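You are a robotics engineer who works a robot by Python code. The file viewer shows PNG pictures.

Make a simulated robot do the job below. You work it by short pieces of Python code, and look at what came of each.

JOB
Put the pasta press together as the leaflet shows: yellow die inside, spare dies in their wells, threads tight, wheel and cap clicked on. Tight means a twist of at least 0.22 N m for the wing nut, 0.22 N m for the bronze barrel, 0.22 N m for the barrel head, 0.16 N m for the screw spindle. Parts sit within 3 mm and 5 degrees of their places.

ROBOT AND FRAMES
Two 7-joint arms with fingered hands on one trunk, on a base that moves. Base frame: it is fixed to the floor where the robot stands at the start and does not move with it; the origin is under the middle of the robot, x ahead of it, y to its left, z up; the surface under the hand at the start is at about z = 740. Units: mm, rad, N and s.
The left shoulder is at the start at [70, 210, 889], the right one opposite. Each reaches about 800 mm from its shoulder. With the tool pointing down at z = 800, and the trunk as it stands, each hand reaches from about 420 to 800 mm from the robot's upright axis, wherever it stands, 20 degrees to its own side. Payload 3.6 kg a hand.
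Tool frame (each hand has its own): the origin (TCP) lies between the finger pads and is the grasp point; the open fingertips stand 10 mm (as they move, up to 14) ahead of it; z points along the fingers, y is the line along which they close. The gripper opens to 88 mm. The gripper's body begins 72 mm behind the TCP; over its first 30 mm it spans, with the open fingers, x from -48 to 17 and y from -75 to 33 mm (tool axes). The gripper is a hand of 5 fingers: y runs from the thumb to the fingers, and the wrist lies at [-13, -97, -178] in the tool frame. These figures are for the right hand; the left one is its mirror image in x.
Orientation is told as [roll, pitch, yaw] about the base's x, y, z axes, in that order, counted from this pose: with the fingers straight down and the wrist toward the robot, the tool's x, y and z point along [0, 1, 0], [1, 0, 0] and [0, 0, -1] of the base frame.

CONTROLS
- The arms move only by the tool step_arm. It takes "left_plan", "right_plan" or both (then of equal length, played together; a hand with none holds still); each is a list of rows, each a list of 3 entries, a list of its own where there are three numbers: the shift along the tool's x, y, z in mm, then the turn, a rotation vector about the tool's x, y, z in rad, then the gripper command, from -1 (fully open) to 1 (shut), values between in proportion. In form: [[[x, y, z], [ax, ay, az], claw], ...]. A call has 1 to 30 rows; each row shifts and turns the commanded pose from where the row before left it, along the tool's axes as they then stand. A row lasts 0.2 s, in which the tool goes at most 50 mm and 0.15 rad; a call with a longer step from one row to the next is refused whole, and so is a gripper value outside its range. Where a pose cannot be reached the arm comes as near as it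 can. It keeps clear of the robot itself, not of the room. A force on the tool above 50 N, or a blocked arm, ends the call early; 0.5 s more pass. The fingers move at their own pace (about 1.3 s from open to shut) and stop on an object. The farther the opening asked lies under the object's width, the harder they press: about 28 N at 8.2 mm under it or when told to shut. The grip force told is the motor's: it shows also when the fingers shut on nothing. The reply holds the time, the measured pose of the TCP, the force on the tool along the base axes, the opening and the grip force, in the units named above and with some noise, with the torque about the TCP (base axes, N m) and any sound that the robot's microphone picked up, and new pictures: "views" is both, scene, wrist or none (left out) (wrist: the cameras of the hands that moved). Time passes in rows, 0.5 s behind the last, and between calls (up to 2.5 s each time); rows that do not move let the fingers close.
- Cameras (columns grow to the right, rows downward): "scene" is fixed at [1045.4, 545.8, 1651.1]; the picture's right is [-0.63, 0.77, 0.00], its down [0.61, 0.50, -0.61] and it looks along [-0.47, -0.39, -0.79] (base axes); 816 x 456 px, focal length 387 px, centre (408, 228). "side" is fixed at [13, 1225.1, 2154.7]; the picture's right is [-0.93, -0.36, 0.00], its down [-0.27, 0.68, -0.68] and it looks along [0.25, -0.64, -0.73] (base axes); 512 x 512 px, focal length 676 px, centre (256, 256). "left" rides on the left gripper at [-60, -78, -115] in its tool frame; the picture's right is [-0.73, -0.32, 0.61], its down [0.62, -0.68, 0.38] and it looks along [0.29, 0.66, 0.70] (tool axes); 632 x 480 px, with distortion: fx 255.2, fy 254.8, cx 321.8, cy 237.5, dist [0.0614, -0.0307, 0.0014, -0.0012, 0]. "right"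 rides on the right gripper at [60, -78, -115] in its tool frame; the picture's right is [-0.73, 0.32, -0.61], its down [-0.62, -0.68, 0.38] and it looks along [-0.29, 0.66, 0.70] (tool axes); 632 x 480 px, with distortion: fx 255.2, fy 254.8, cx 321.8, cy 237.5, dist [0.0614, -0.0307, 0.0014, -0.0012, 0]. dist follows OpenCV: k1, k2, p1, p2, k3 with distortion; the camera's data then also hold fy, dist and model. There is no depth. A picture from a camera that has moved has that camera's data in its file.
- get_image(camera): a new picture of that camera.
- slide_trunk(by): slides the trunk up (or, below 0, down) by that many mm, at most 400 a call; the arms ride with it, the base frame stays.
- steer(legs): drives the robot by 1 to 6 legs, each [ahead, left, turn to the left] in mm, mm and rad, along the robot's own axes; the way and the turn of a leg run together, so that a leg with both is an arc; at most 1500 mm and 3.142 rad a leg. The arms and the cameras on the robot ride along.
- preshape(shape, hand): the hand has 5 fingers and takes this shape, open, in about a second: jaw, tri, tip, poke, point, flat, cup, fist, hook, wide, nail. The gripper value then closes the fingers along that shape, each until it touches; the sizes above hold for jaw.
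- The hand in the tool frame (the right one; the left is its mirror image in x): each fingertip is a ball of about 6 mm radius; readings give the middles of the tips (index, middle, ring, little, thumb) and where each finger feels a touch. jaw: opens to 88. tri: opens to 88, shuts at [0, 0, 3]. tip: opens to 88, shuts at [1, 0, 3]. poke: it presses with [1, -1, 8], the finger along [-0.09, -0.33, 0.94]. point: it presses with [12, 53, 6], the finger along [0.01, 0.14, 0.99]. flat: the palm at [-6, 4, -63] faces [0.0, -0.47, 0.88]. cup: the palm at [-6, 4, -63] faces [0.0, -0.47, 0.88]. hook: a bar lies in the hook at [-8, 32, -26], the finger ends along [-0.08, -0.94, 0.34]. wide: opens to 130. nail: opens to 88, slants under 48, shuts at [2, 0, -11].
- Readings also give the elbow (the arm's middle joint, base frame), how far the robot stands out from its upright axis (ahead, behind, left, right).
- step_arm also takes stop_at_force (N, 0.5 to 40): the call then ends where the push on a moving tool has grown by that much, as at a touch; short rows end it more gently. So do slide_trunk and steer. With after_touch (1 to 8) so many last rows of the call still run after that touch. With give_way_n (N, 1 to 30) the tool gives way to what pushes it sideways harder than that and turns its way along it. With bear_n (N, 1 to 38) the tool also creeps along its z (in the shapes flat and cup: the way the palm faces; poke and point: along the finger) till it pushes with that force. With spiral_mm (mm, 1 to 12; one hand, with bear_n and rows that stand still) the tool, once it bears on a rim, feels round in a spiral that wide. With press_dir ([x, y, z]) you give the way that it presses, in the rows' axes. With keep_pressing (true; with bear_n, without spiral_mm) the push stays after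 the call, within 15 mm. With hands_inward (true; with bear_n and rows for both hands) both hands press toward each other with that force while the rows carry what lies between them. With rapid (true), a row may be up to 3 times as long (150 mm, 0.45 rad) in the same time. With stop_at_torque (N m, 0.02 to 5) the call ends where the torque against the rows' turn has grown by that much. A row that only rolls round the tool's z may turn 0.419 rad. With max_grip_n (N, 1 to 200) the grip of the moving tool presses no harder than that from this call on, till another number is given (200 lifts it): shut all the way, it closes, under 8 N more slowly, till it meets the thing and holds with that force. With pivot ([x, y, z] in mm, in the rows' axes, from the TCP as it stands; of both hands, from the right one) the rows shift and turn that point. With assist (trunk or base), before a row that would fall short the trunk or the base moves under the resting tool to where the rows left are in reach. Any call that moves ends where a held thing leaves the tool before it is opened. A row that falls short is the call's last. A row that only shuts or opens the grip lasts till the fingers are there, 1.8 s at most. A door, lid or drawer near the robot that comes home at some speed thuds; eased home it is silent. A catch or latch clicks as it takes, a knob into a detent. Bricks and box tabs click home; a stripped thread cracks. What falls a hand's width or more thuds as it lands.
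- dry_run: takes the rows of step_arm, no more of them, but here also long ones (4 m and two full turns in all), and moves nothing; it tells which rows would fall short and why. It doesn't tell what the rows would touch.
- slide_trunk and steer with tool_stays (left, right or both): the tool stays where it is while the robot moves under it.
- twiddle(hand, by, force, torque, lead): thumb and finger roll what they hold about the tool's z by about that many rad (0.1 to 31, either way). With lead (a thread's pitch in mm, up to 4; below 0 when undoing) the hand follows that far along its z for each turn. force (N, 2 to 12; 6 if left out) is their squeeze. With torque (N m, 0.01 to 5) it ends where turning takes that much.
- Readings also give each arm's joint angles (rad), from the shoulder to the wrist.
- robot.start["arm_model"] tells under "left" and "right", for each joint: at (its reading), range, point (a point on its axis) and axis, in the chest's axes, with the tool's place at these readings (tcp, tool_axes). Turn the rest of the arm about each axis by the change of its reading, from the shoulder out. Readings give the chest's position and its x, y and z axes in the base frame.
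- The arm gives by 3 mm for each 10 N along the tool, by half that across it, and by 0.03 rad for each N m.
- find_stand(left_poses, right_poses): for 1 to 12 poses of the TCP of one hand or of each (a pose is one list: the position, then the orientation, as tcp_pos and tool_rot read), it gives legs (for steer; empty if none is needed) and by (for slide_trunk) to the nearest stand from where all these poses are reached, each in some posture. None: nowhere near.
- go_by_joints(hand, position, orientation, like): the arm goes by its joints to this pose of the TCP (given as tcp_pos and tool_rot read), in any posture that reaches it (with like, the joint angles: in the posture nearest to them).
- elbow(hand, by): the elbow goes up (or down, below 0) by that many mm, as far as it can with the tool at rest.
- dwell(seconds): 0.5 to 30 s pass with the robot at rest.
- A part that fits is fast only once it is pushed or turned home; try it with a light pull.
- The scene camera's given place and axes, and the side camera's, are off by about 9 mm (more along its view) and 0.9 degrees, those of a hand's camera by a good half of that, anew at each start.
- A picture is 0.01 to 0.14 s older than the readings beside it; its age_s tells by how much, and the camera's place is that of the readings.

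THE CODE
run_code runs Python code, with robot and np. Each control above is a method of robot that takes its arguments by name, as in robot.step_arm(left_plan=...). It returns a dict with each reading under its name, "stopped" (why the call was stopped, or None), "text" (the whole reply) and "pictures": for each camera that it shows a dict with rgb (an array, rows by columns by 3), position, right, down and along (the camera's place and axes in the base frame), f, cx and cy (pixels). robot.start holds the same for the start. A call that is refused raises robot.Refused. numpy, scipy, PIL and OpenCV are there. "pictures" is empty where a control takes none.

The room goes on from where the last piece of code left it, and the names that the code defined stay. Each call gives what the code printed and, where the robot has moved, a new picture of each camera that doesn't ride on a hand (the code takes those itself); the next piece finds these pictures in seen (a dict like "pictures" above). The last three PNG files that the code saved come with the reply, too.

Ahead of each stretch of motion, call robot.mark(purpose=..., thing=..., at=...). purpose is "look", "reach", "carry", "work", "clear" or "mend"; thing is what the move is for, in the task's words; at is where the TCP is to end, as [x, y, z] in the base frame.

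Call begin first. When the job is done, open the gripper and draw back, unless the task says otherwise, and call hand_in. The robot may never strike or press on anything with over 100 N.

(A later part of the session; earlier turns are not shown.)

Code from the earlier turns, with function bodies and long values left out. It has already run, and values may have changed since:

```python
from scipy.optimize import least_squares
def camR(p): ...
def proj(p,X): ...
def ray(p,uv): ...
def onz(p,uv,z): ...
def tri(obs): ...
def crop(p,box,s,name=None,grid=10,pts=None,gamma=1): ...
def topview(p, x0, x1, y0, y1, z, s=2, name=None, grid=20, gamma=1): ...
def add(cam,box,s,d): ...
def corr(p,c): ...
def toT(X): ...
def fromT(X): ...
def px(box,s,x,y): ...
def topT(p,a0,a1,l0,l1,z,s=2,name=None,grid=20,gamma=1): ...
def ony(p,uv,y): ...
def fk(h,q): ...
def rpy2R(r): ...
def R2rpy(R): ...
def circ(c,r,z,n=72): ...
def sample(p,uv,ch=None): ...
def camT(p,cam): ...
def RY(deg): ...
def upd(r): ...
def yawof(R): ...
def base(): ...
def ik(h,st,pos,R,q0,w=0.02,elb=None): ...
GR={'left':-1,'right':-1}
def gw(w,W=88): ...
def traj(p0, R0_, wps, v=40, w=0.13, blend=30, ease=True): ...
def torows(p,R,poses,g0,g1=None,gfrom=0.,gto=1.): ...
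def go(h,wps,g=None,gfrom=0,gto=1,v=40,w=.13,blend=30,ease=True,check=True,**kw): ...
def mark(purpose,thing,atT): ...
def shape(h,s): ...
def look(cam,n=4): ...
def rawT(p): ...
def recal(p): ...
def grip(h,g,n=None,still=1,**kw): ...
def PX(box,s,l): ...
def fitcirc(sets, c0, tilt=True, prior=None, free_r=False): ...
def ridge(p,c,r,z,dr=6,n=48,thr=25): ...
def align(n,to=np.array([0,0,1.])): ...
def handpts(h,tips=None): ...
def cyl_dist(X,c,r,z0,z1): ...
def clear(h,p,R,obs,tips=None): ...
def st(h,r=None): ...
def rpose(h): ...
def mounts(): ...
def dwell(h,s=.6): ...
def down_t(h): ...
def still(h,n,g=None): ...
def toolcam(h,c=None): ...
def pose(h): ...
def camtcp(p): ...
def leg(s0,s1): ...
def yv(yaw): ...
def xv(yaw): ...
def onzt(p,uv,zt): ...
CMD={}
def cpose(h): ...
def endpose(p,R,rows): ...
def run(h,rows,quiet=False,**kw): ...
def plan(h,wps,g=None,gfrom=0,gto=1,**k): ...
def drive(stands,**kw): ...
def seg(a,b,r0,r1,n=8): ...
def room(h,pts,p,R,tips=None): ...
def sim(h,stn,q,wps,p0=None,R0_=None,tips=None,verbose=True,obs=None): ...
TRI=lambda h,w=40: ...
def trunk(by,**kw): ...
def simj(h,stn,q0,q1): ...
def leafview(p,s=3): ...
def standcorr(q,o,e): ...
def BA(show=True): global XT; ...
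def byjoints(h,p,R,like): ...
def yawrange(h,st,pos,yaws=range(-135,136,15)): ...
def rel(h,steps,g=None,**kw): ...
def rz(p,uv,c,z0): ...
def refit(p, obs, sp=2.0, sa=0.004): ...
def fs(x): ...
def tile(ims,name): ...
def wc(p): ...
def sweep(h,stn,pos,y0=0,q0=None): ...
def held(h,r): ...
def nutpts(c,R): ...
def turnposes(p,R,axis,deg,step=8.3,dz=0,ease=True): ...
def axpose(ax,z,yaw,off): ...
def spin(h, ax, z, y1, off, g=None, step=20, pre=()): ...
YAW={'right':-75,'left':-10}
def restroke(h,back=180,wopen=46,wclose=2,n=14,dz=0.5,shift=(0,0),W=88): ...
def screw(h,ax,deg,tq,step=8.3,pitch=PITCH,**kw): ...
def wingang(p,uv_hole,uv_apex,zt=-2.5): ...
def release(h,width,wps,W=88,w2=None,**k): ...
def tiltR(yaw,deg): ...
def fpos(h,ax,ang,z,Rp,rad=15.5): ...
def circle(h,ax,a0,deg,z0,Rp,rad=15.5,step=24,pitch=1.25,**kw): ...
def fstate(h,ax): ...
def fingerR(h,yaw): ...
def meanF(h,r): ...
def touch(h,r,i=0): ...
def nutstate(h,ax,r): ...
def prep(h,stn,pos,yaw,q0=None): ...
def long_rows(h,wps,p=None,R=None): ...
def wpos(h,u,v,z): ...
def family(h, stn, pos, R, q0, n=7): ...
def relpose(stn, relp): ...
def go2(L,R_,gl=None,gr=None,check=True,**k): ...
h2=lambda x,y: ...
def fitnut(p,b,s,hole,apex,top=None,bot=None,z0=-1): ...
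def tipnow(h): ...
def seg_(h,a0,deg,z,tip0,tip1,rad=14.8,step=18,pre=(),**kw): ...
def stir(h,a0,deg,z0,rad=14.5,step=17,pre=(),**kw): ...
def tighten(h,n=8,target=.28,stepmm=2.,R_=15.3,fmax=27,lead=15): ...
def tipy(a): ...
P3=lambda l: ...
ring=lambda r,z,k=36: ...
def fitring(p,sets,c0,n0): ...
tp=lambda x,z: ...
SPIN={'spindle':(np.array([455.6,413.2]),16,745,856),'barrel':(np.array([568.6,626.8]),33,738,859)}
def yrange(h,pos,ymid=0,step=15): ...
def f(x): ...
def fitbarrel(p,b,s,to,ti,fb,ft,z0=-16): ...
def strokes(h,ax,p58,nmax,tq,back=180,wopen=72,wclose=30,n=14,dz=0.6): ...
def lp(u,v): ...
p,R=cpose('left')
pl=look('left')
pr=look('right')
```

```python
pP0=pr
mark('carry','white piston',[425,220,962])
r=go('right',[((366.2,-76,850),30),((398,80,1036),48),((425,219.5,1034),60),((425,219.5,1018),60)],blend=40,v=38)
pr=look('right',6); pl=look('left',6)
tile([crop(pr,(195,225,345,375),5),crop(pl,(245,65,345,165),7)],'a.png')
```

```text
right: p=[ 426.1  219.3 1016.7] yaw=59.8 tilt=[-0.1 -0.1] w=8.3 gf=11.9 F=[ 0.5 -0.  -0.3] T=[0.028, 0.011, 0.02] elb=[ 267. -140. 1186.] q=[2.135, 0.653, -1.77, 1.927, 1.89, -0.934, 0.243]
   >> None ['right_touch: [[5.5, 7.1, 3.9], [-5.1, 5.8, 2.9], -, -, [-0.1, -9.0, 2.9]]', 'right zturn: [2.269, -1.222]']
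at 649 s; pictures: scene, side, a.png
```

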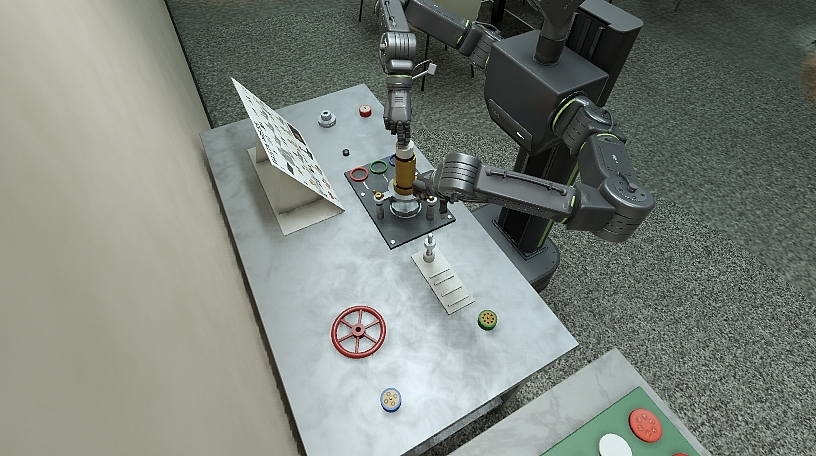

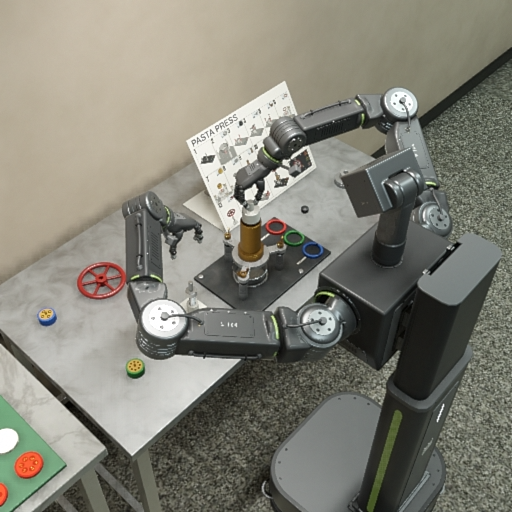

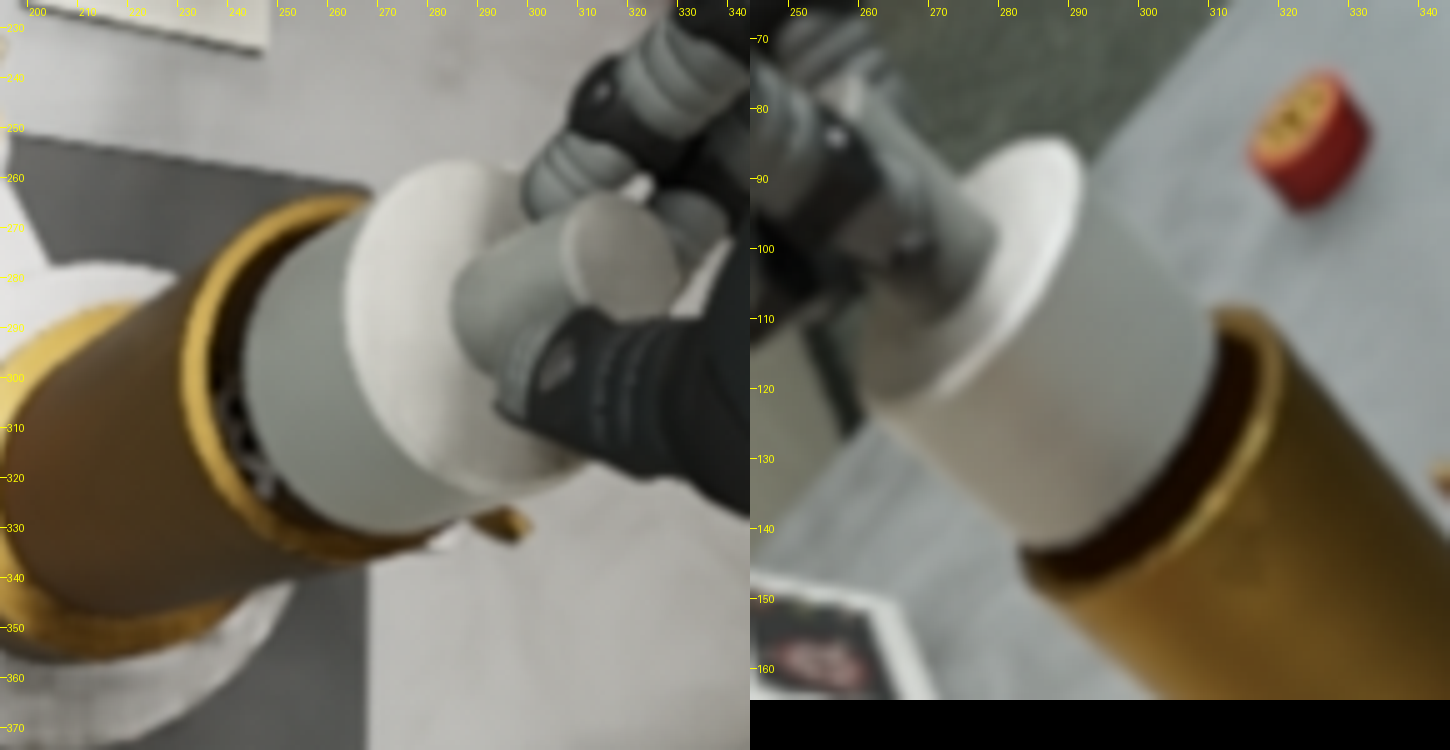

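```python
bR=(195,225,345,375); bL=(245,65,345,165)
tile([crop(pr,(222,250,322,350),10,gamma=.7)],'a.png'); tile([crop(pl,(255,78,330,153),13,gamma=.7)],'b.png')
```

```text
at 649 s; pictures: a.png, b.png
```

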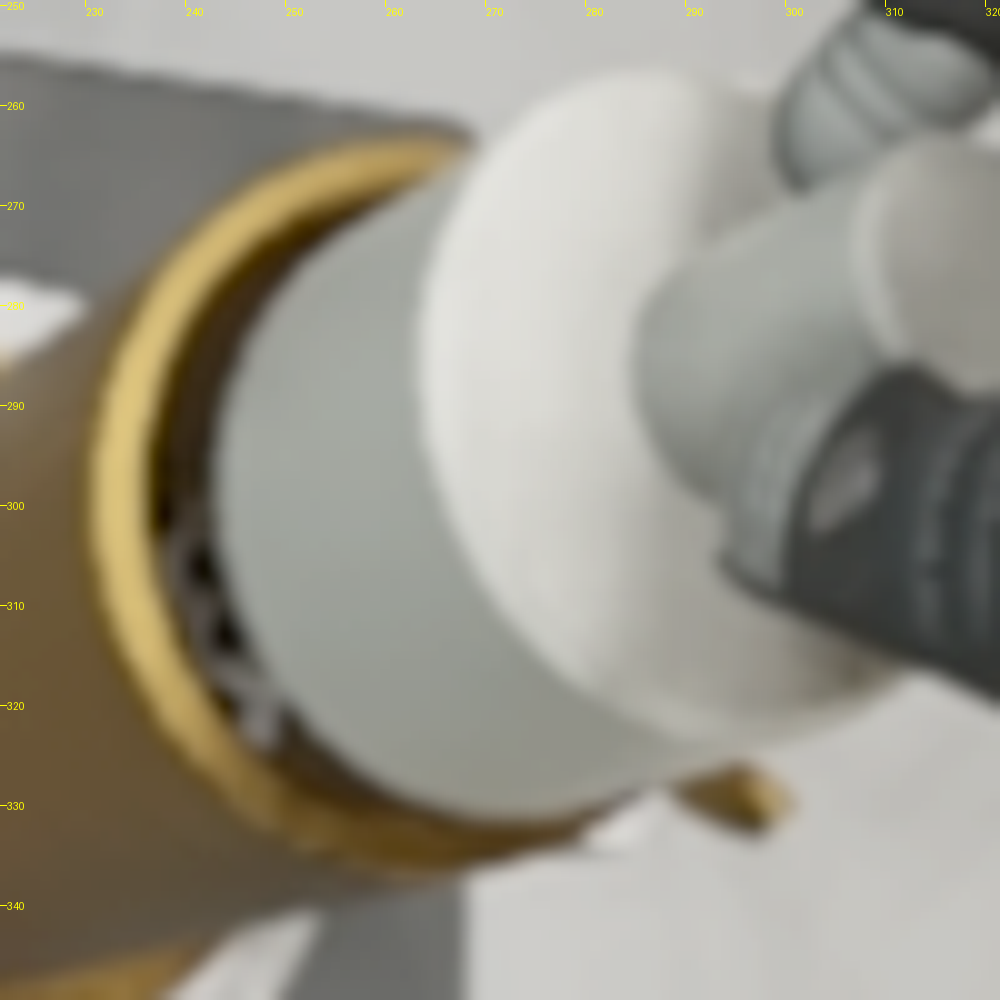

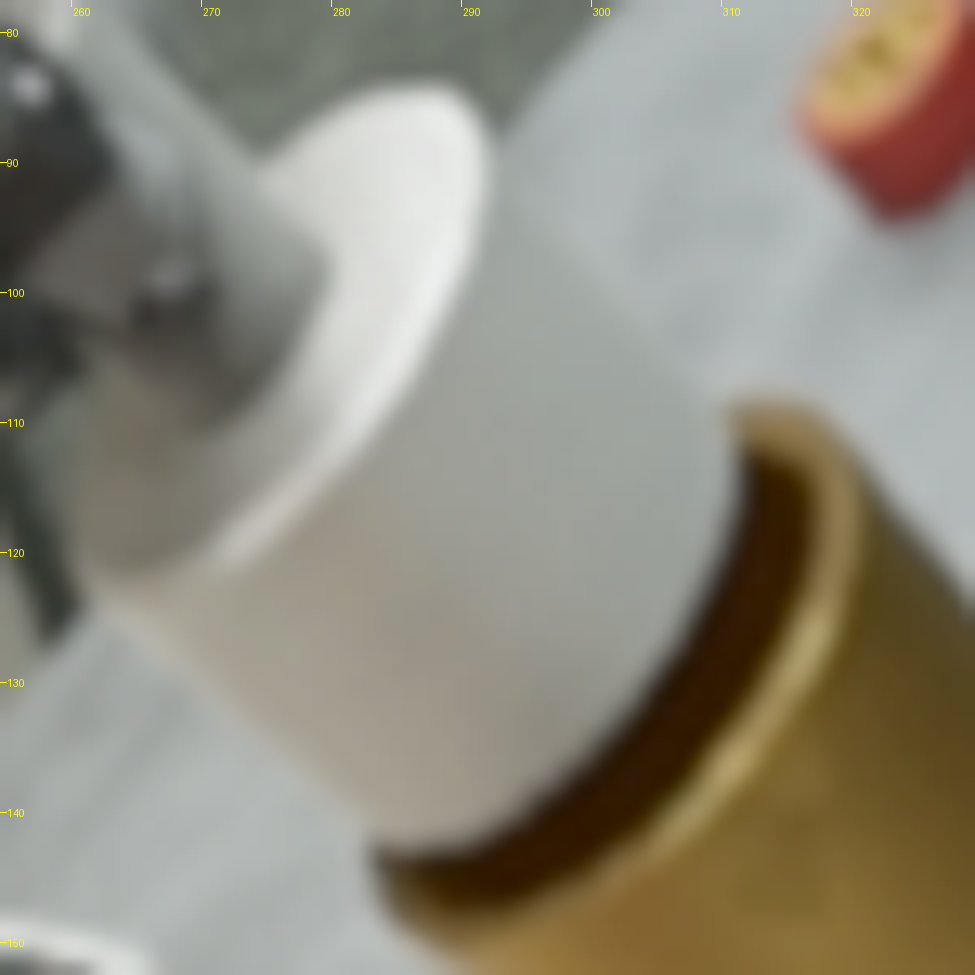

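```python
bR=(222,250,322,350); bL=(255,78,330,153)
pt_R=PX(bR,10,[(640,68),(560,88),(490,150),(438,250),(418,360),(432,480),(480,590),(560,680),(650,733),(750,742),(830,722)])
pb_R=PX(bR,10,[(290,275),(245,345),(215,440),(216,540),(245,640),(300,725),(380,790),(470,820),(550,820)])
bo_R=PX(bR,10,[(410,135),(320,148),(230,193),(155,275),(105,385),(88,490),(103,610),(150,720),(230,812),(330,868),(430,880)])
bi_R=PX(bR,10,[(330,205),(255,248),(190,330),(152,430),(148,520),(170,625),(225,730)])
pt_L=PX(bL,13,[(320,112),(410,80),(470,100),(490,170),(470,280),(400,405),(310,505),(220,572),(130,590)])
pb_L=PX(bL,13,[(742,470),(730,545),(685,640),(610,735),(520,815),(430,853)])
bo_L=PX(bL,13,[(770,398),(830,425),(864,510),(848,610),(790,720),(700,825),(600,900)])
bi_L=PX(bL,13,[(790,465),(815,540),(790,640),(720,750),(630,840),(530,900),(460,915)])
zb=1016.7-51.4
print('R cam'); c1,n1=fitcirc([(pr,pb_R,23.2,0),(pr,pt_R,23.2,30.5)],[426,220,zb],tilt=True,prior=.5)
c1,n1=fitcirc([(pr,pb_R,23.2,0),(pr,pt_R,23.2,30.5)],[426,220,zb],tilt=False,prior=.5,free_r=True)
c2,_=fitcirc([(pr,bo_R,28.1,0),(pr,bi_R,23.7,0)],[426,220,956],tilt=False,prior=3)
c2,_=fitcirc([(pr,bo_R,28.1,0),(pr,bi_R,23.7,0)],[426,220,956],tilt=False,prior=.01,free_r=True)
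print('L cam'); c3,n3=fitcirc([(pl,pb_L,23.2,0),(pl,pt_L,23.2,30.5)],[426,220,zb],tilt=True,prior=.1)
c4,_=fitcirc([(pl,bo_L,28.1,0),(pl,bi_L,23.7,0)],[426,220,956],tilt=False,prior=.1)
print('both'); fitcirc([(pr,pb_R,23.2,0),(pr,pt_R,23.2,30.5),(pl,pb_L,23.2,0),(pl,pt_L,23.2,30.5)],[426,220,zb],tilt=True)
fitcirc([(pr,bo_R,28.1,0),(pr,bi_R,23.7,0),(pl,bo_L,28.1,0),(pl,bi_L,23.7,0)],[426,220,956],tilt=False)
```

```text
R cam
centre [425.98 219.76 965.13] tilt deg [0.6 1.2] dr [0. 0.] rms 0.22
centre [426.28 220.27 965.27] tilt deg [-0.  0.] dr [ 0.34 -0.2 ] rms 0.22
centre [424.03 221.21 959.93] tilt deg [ 0. -0.] dr [0. 0.] rms 0.24
centre [426.34 222.11 956.  ] tilt deg [ 0. -0.] dr [0.76 0.93] rms 0.19
L cam
centre [426.45 216.12 965.27] tilt deg [-2.   4.5] dr [0. 0.] rms 0.29
centre [424.84 216.3  955.99] tilt deg [-0.  0.] dr [0. 0.] rms 0.59
both
centre [426.12 218.71 966.01] tilt deg [-1.2  3.6] dr [0. 0. 0. 0.] rms 0.56
centre [424.42 221.45 958.85] tilt deg [-0. -0.] dr [0. 0. 0. 0.] rms 0.51
at 649 s; pictures: none, as the robot has not moved
```

```python
def ring3(c,n,r,hh,k=180):
    n=n/np.linalg.norm(n); e1=np.cross(n,[0,1,0]); e1/=np.linalg.norm(e1); e2=np.cross(n,e1); t=np.linspace(0,2*np.pi,k+1)
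    return c+n*hh+r*(np.cos(t)[:,None]*e1+np.sin(t)[:,None]*e2)
def pdist(P,uv):
    A=P[:-1][None];B=P[1:][None];U=uv[:,None];d=B-A
    t=np.clip(((U-A)*d).sum(2)/(d*d).sum(2),0,1); V=U-(A+t[...,None]*d); D=np.linalg.norm(V,axis=2); j=D.argmin(1); i=np.arange(len(uv))
    return D[i,j]*np.sign(d[0][j,0]*V[i,j,1]-d[0][j,1]*V[i,j,0])
def jfit(x0,sig,model,show=True):
    keys=list(x0); v0=np.array([x0[k] for k in keys],float); sg=np.array([sig.get(k,100) for k in keys])
    def f(v):
        x=dict(zip(keys,v)); return np.r_[np.concatenate([pdist(proj(p,P),uv)/.35 for p,uv,P in model(x)]),(v-v0)/sg]
    s=least_squares(f,v0,loss='soft_l1',f_scale=1.5); C=np.linalg.inv(s.jac.T@s.jac)
    x=dict(zip(keys,s.x))
    if show: print('  '.join(f'{k}={x[k]:.2f}±{np.sqrt(C[i,i]):.2f}' for i,k in enumerate(keys)),'| rms px',round(float(np.sqrt(np.mean(s.fun[:-len(keys)]**2))*.35),2))
    return x
Z=np.array([0,0,1.])
def model(x):
    cb=np.array([x['ba'],x['bl'],x['bz']]); cp=cb+[x['da'],x['dl'],x['gap']]; n=np.array([np.radians(x['ta']),np.radians(x['tl']),1]); o=np.array([x['oa'],x['ol'],x['oz']])
    return [(pr,pb_R,ring3(cp,n,x['rp'],0)),(pr,pt_R,ring3(cp,n,x['rp'],x['hp'])),(pr,bo_R,ring3(cb,Z,x['ro'],0)),(pr,bi_R,ring3(cb,Z,x['ri'],0)),
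            (pl,pb_L,ring3(cp+o,n,x['rp'],0)),(pl,pt_L,ring3(cp+o,n,x['rp'],x['hp'])),(pl,bo_L,ring3(cb+o,Z,x['ro'],0)),(pl,bi_L,ring3(cb+o,Z,x['ri'],0))]
x=jfit(dict(ba=425,bl=221,bz=958,da=0,dl=0,gap=7,ta=0,tl=0,oa=0,ol=0,oz=0,rp=23.2,hp=30.5,ro=28.1,ri=23.7),dict(ta=1.5,tl=1.5,oa=3,ol=3,oz=3,rp=.2,hp=1,ro=.7,ri=.7),model)
crop(pl,(300,130,420,250),8,'a.png',gamma=.8)
```

```text
ba=424.59±0.79  bl=221.38±0.41  bz=959.04±1.62  da=0.70±0.27  dl=-2.15±0.20  gap=7.31±0.28  ta=0.38±0.37  tl=1.95±0.35  oa=-0.04±0.64  ol=-4.06±2.98  oz=-2.48±1.30  rp=22.97±0.20  hp=30.11±0.37  ro=28.23±0.27  ri=23.93±0.25 | rms px 0.45
at 649 s; pictures: a.png
```

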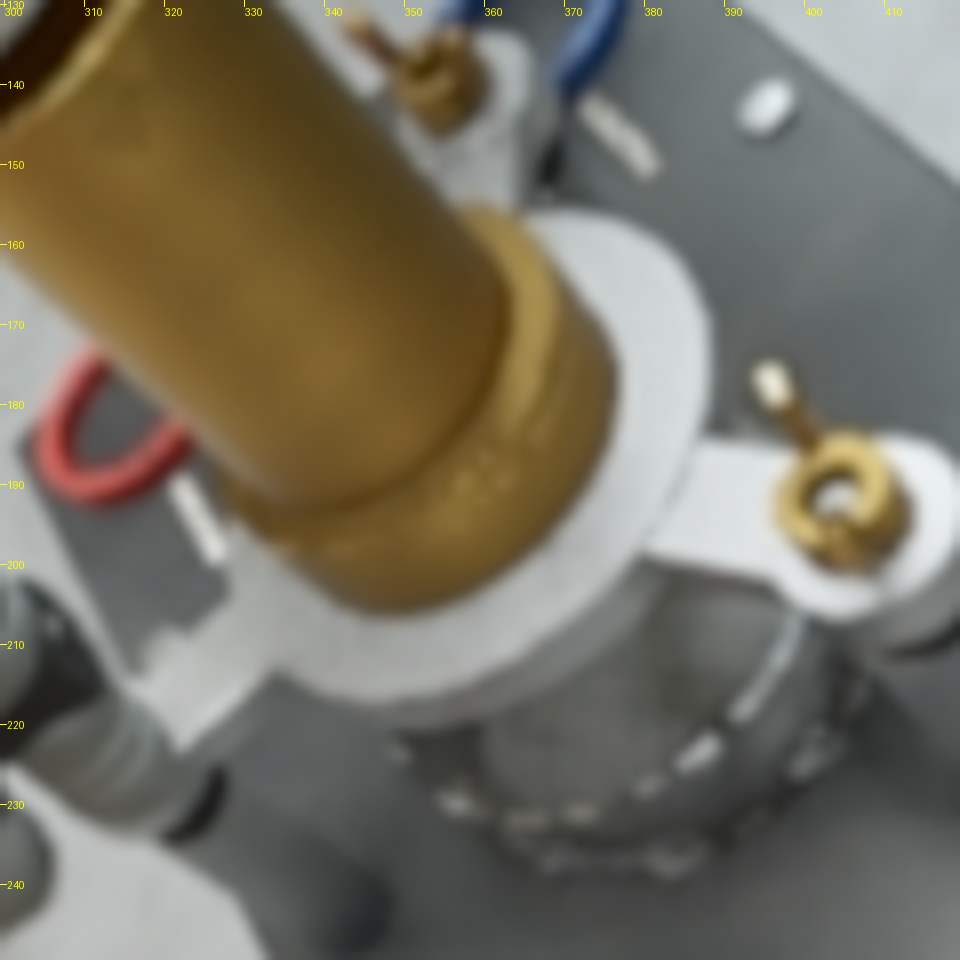

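```python
b=(300,130,420,250)
foot=PX(b,8,[(612,345),(620,400),(590,485),(520,560),(440,608),(380,617),(330,603)])
disc=PX(b,8,[(560,210),(640,222),(700,290),(712,370),(690,470),(620,570),(540,640),(450,690),(370,702),(300,688)])
def model2(x):
    c=np.array([x['a'],x['l'],x['z']])
    return [(pl,foot,ring3(c,Z,x['rf'],x['g'])),(pl,disc,ring3(c,Z,x['rd'],0)),(pl,bo_L,ring3(c,Z,28.2,x['h'])),(pl,bi_L,ring3(c,Z,23.9,x['h']))]
jfit(dict(a=425,l=219,z=837,rf=34.8,rd=50,g=0,h=119),dict(rf=.5,rd=.5),model2)
p,R=pose('right'); CMD.pop('right',None)
bot=np.array([424.6+.7,221.4-2.15,966.3]); A=align(np.array([np.radians(.3),np.radians(1.6),1]))
p1=bot+A@(p-bot)+[-.7,2.05,0]; R1=A@R
poses=[(p1+[0,0,-d],R1) for d in (1,3,6,9,12,15,18,22)]
r=run('right',torows(p,R,poses,GR['right']),stop_at_force=2.5)
```

```text
a=425.01±0.21  l=214.16±2.11  z=835.19±2.06  rf=34.77±0.37  rd=51.00±0.42  g=1.23±0.80  h=119.65±0.96 | rms px 0.33
right: p=[423.5 220.3 994.2] yaw=59.7 tilt=[0.2 1.4] w=8.4 gf=11.9 F=[ 0.6  0.  -1.9] T=[0.011, 0.026, -0.01] elb=[ 269. -144. 1175.] q=[2.094, 0.674, -1.791, 1.979, 1.82, -0.869, 0.283]
   >> None ['right_touch: [[6.0, 7.6, 3.5], [-4.7, 6.1, 3.4], -, -, [1.2, -9.5, 2.7]]', 'right zturn: [2.269, -1.396]']
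at 651 s; pictures: scene, side
```

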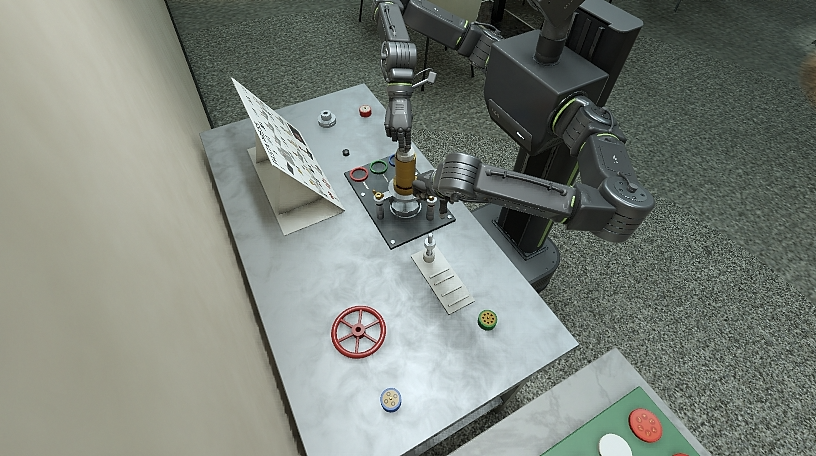

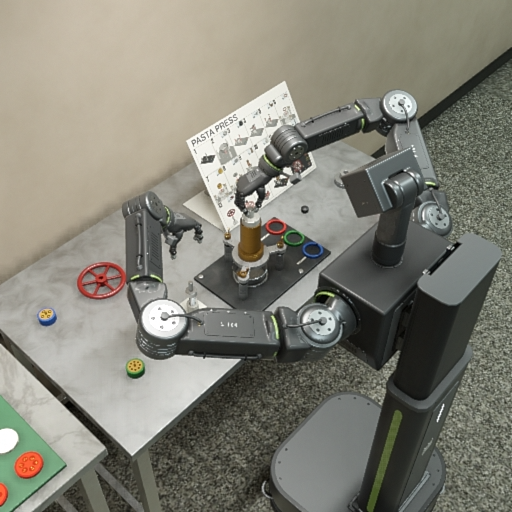

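```python
r=rel('right',[(0,0,-d) for d in (5,10,15,20,25,28,30)],stop_at_force=3)
pr=look('right'); pl=look('left')
tile([crop(pr,(235,205,385,355),5),crop(pl,(255,75,355,175),7)],'a.png')
```

```text
right: p=[424.3 219.4 964.1] yaw=59.7 tilt=[0.2 1.4] w=8.5 gf=12.1 F=[ 0.9 -0.6 -0.7] T=[-0.008, -0.035, -0.01] elb=[ 271. -145. 1165.] q=[2.059, 0.677, -1.843, 2.016, 1.742, -0.805, 0.319]
   >> None ['right_touch: [[6.4, 6.0, 3.0], [-5.0, 5.9, 2.7], -, -, [-0.3, -8.9, 2.9]]', 'right zturn: [2.443, -1.396]']
at 653 s; pictures: scene, side, a.png
```

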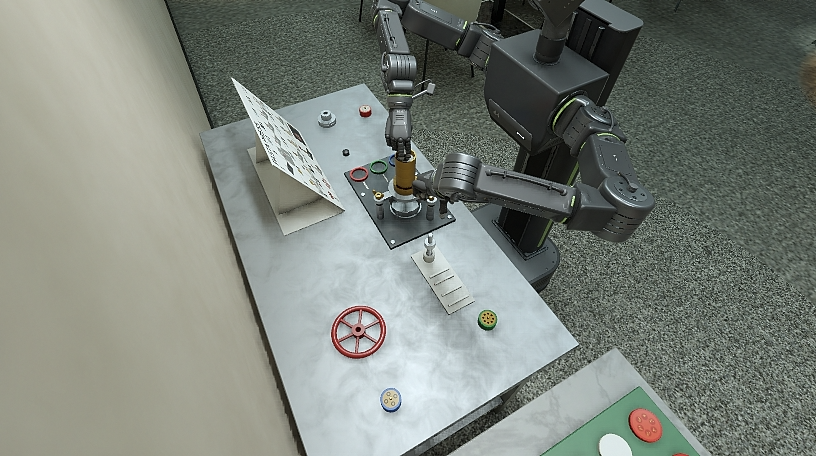

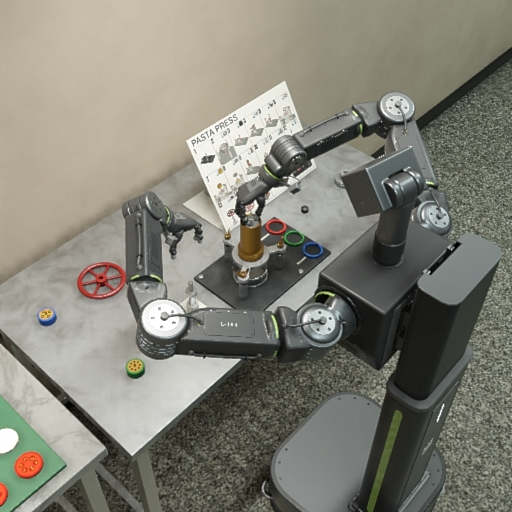

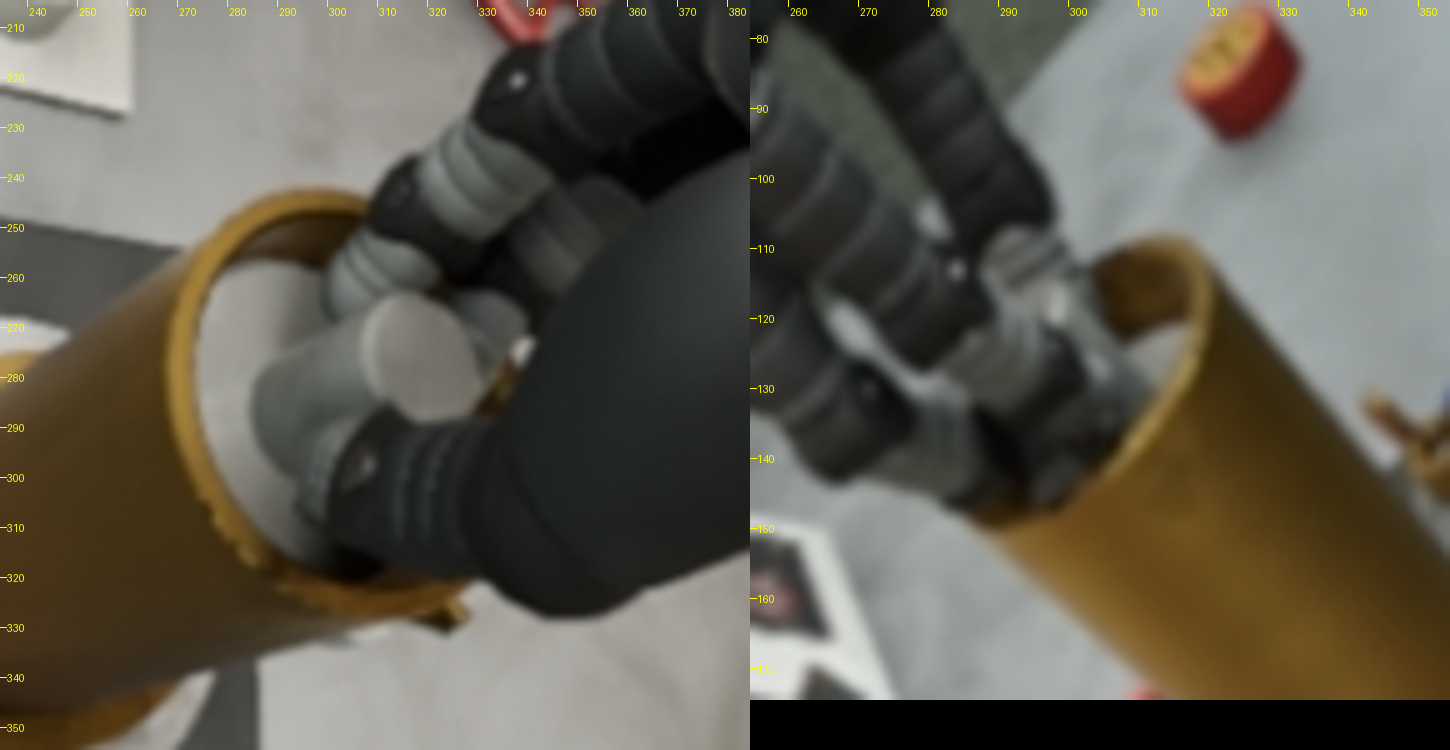

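```python
mark('clear','white piston',[424,219,1000])
r=run('right',still('right',1,gw(19)))
print([l for l in r['text'].split('\n') if not l.startswith(('left','right','t:','chest','stands','robot','trunk'))])
pr=look('right')
tile([crop(pr,(235,205,385,355),6,gamma=.6,pts=proj(pr,circ((424.6,221.4),9,876+57,24)))],'a.png')
```

```text
right: p=[423.5 219.1 963.4] yaw=59.8 tilt=[0.2 1.4] w=16.5 gf=0.1 F=[-0.1  0.3  0. ] T=[0.002, -0.032, -0.04] elb=[ 271. -145. 1165.] q=[2.059, 0.677, -1.845, 2.018, 1.738, -0.803, 0.323]
   >> None ['right_mean force: [-0.24, 0.12, -0.36]', 'right zturn: [2.443, -1.396]']
[]
at 655 s; pictures: scene, side, a.png
```

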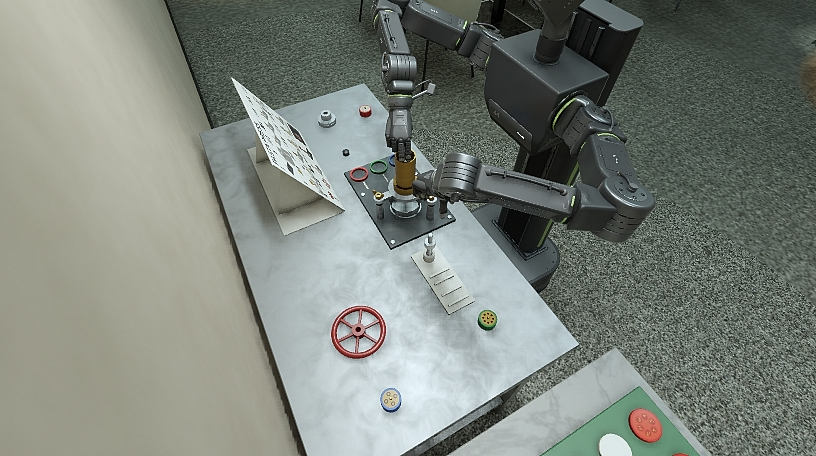

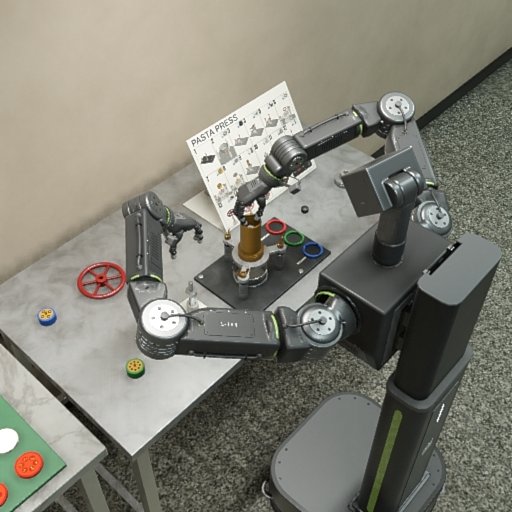

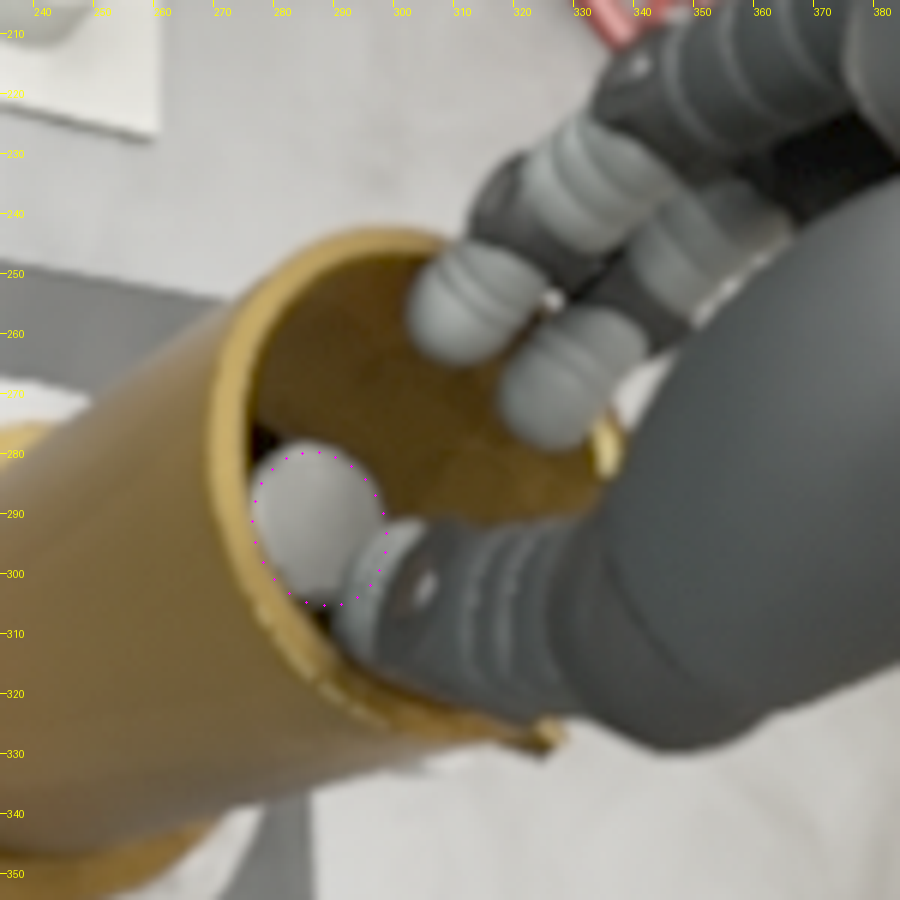

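```python
mark('reach','barrel head',[484.4,-285.4,815])
p,R=cpose('right')
r=go('right',[((p[0],p[1],1005),60),((440,60,1000),55),((483,-284,880),42),((483,-286.5,815),40)],g=gw(82),gfrom=.2,gto=.8,blend=35,v=42)
pr=look('right',6)
tile([crop(pr,(205,235,345,375),7,gamma=.9)],'a.png')
```

```text
right: p=[ 483.5 -284.9  815.7] yaw=40.3 tilt=[-0.   0.2] w=79.8 gf=0.1 F=[-0.8  1.2  0.1] T=[-0.007, 0.019, 0.0] elb=[ 141. -268. 1050.] q=[1.613, 1.335, -1.841, 1.124, 2.276, -1.025, -1.145]
   >> None ['right zturn: [2.443, -0.349]']
at 659 s; pictures: scene, side, a.png
```

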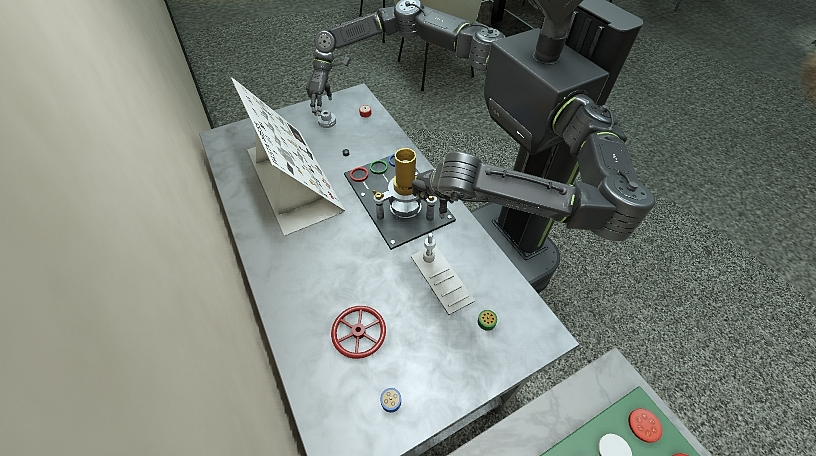

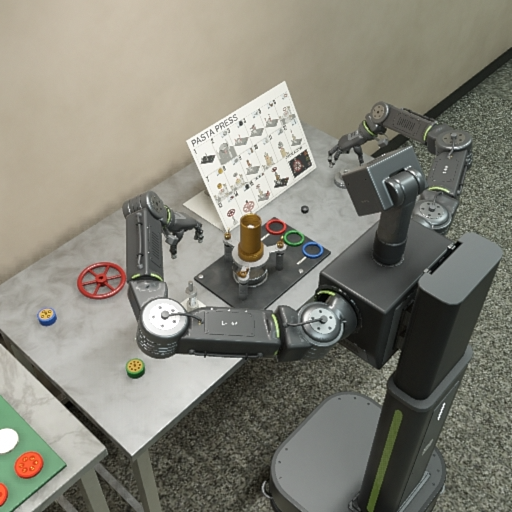

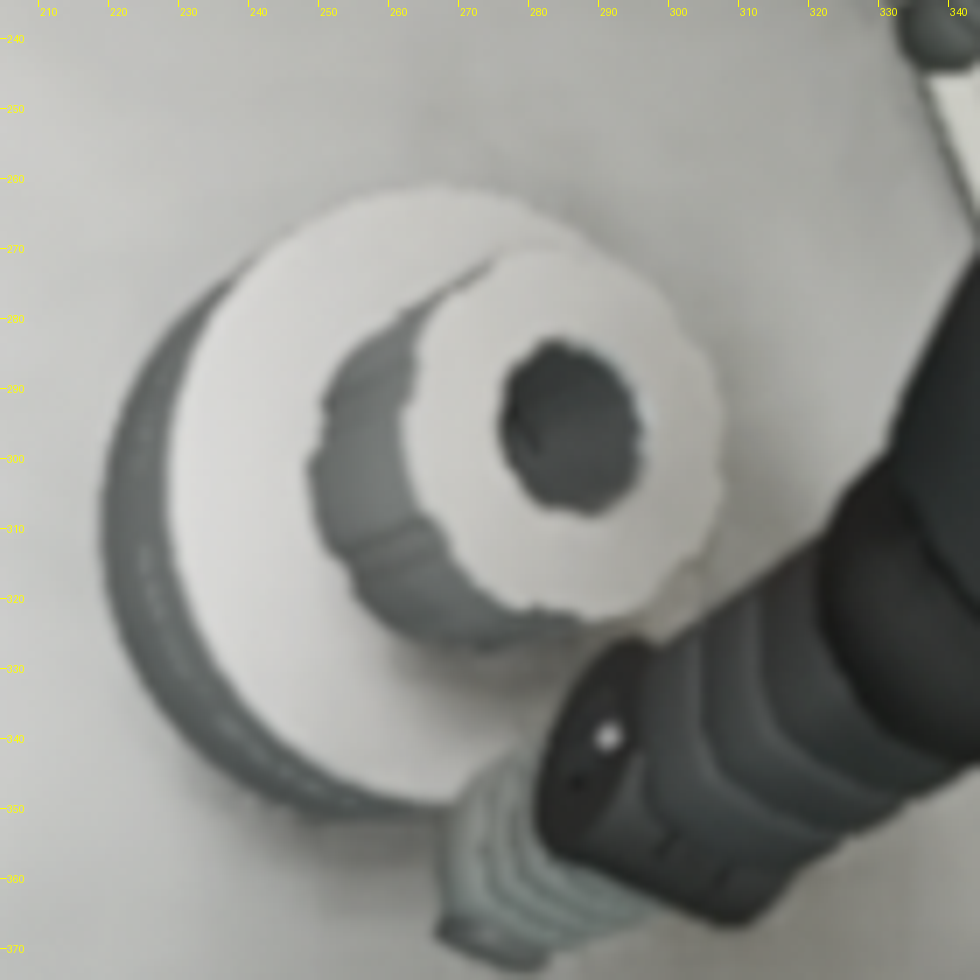

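```python
b=(205,235,345,375); pH0=pr
h_top=PX(b,7,[(520,203),(435,184),(350,198),(270,245),(205,330),(172,430),(168,510),(190,615),(245,715),(330,782),(420,805)])
h_bot=PX(b,7,[(190,318),(130,400),(103,490),(103,570),(130,670),(190,755),(270,808)])
h_boss=PX(b,7,[(520,250),(430,300),(403,420),(450,540),(520,607),(620,615),(722,490),(722,400),(660,290)])
h_bb=PX(b,7,[(345,355),(308,470),(355,590),(430,640)])
h_hole=PX(b,7,[(555,340),(512,370),(498,420),(515,475),(550,510),(595,517),(635,485),(642,430),(610,365)])
def modelH(x):
    c=np.array([x['a'],x['l'],739.5])
    return [(pr,h_bot,ring3(c,Z,x['R'],0)),(pr,h_top,ring3(c,Z,x['R'],x['h1'])),(pr,h_bb,ring3(c,Z,x['rb'],x['h1'])),(pr,h_boss,ring3(c,Z,x['rb'],x['h2'])),(pr,h_hole,ring3(c,Z,x['rh'],x['h2']))]
xH=jfit(dict(a=484,l=-285,R=32,h1=20,h2=41,rb=18,rh=8),{},modelH)
```

```text
a=485.99±0.29  l=-285.94±0.08  R=33.36±0.17  h1=19.27±0.53  h2=41.20±0.49  rb=18.79±0.12  rh=8.81±0.12 | rms px 0.6
at 659 s; pictures: none, as the robot has not moved
```

```python
mark('reach','barrel head',[484.5,-287.2,754])
r=go('right',[((484.4,-287.4,790),40),((484.4,-287.4,754),40)],g=gw(84),gto=.3,v=25)
r=grip('right',gw(44),16,still=2)
pr=look('right',4); pH1=pr
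crop(pr,(220,205,380,365),5,'a.png')
```

```text
right: p=[ 485.5 -286.9  753.7] yaw=40.3 tilt=[-0.   0.3] w=83.8 gf=0.1 F=[-0.2  0.5  0. ] T=[0.006, 0.013, -0.01] elb=[ 161. -258. 1030.] q=[1.457, 1.26, -1.876, 1.016, 2.445, -0.922, -1.312]
   >> None ['right zturn: [0.524, -0.524]']
right: p=[ 485.8 -286.6  753.5] yaw=40.3 tilt=[-0.   0.3] w=62.3 gf=16.0 F=[0.1 0.2 1.2] T=[-0.017, 0.015, 0.02] elb=[ 161. -258. 1030.] q=[1.457, 1.26, -1.878, 1.018, 2.443, -0.92, -1.311]
   >> None ['right_mean force: [0.06, -0.04, 0.14]', 'right_touch: [[7.8, 30.3, 2.6], [-5.5, 30.3, 2.9], -, -, [0.7, -32.9, 2.8]]', 'right zturn: [0.524, -0.524]']
   tips [[7.0, 34.8, 4.5], [-7.2, 33.5, 3.2], [-22.0, -6.8, -52.1], [-30.0, -7.2, -57.3], [0.6, -37.1, 2.6]]
at 663 s; pictures: scene, side, a.png
```

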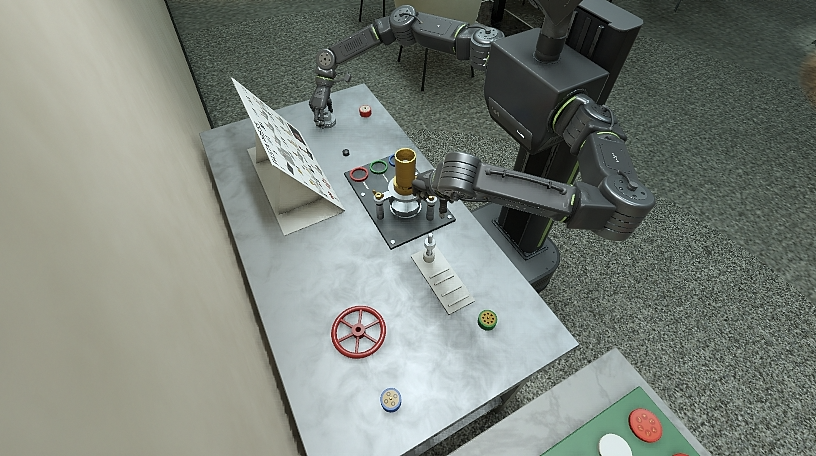

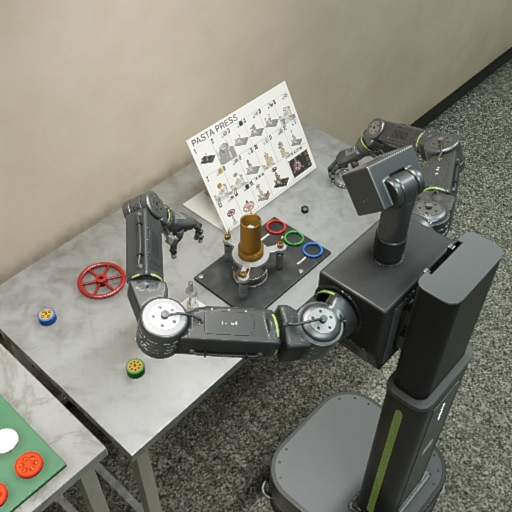

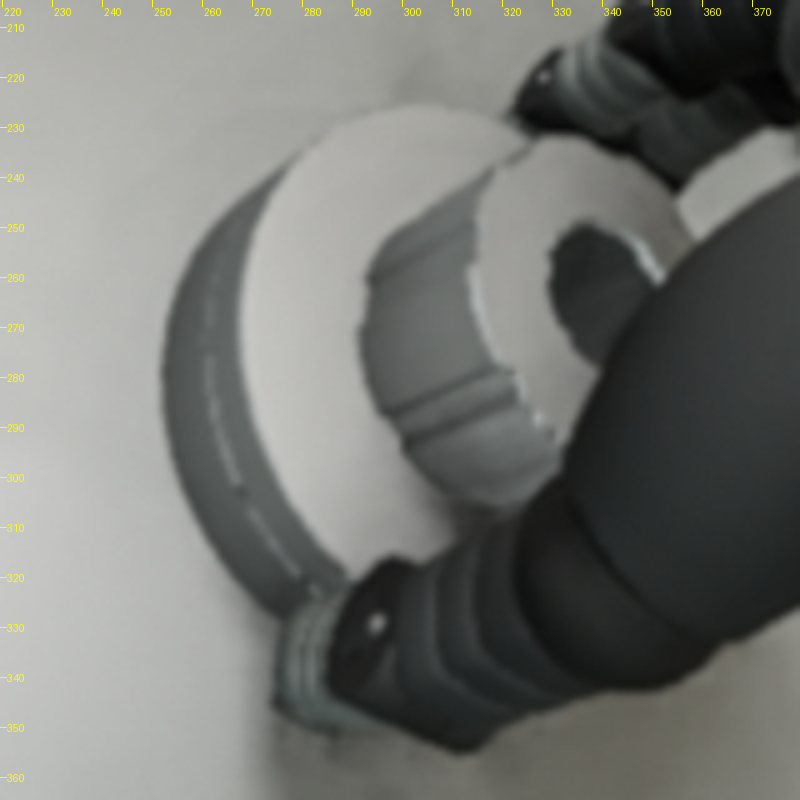

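```python
mark('carry','barrel head',[425,220,965])
r=go('right',[((483,-283,815),40),((440,60,1005),100),((425,220.5,1000),130),((425,220.5,982),130)],blend=45,v=42,w=.14)
YAW['right']=130
pr=look('right',6); pl=look('left',6)
tile([crop(pr,(222,215,362,355),7,gamma=.8)],'a.png'); tile([crop(pl,(255,70,340,155),11,gamma=.8)],'b.png')
```

```text
right: p=[424.7 221.8 978.9] yaw=129.6 tilt=[-0.  -0.2] w=61.8 gf=16.3 F=[-0.3  0.4 -1.2] T=[0.024, -0.034, 0.01] elb=[ 313.  -77. 1148.] q=[1.937, 0.433, -1.766, 1.466, 2.52, -1.382, -1.312]
   >> None ['right_touch: [[6.9, 31.2, 2.5], [-5.6, 30.1, 3.1], -, -, [0.7, -33.7, 1.8]]', 'right zturn: [2.793, -0.175]']
at 667 s; pictures: scene, side, a.png, b.png
```

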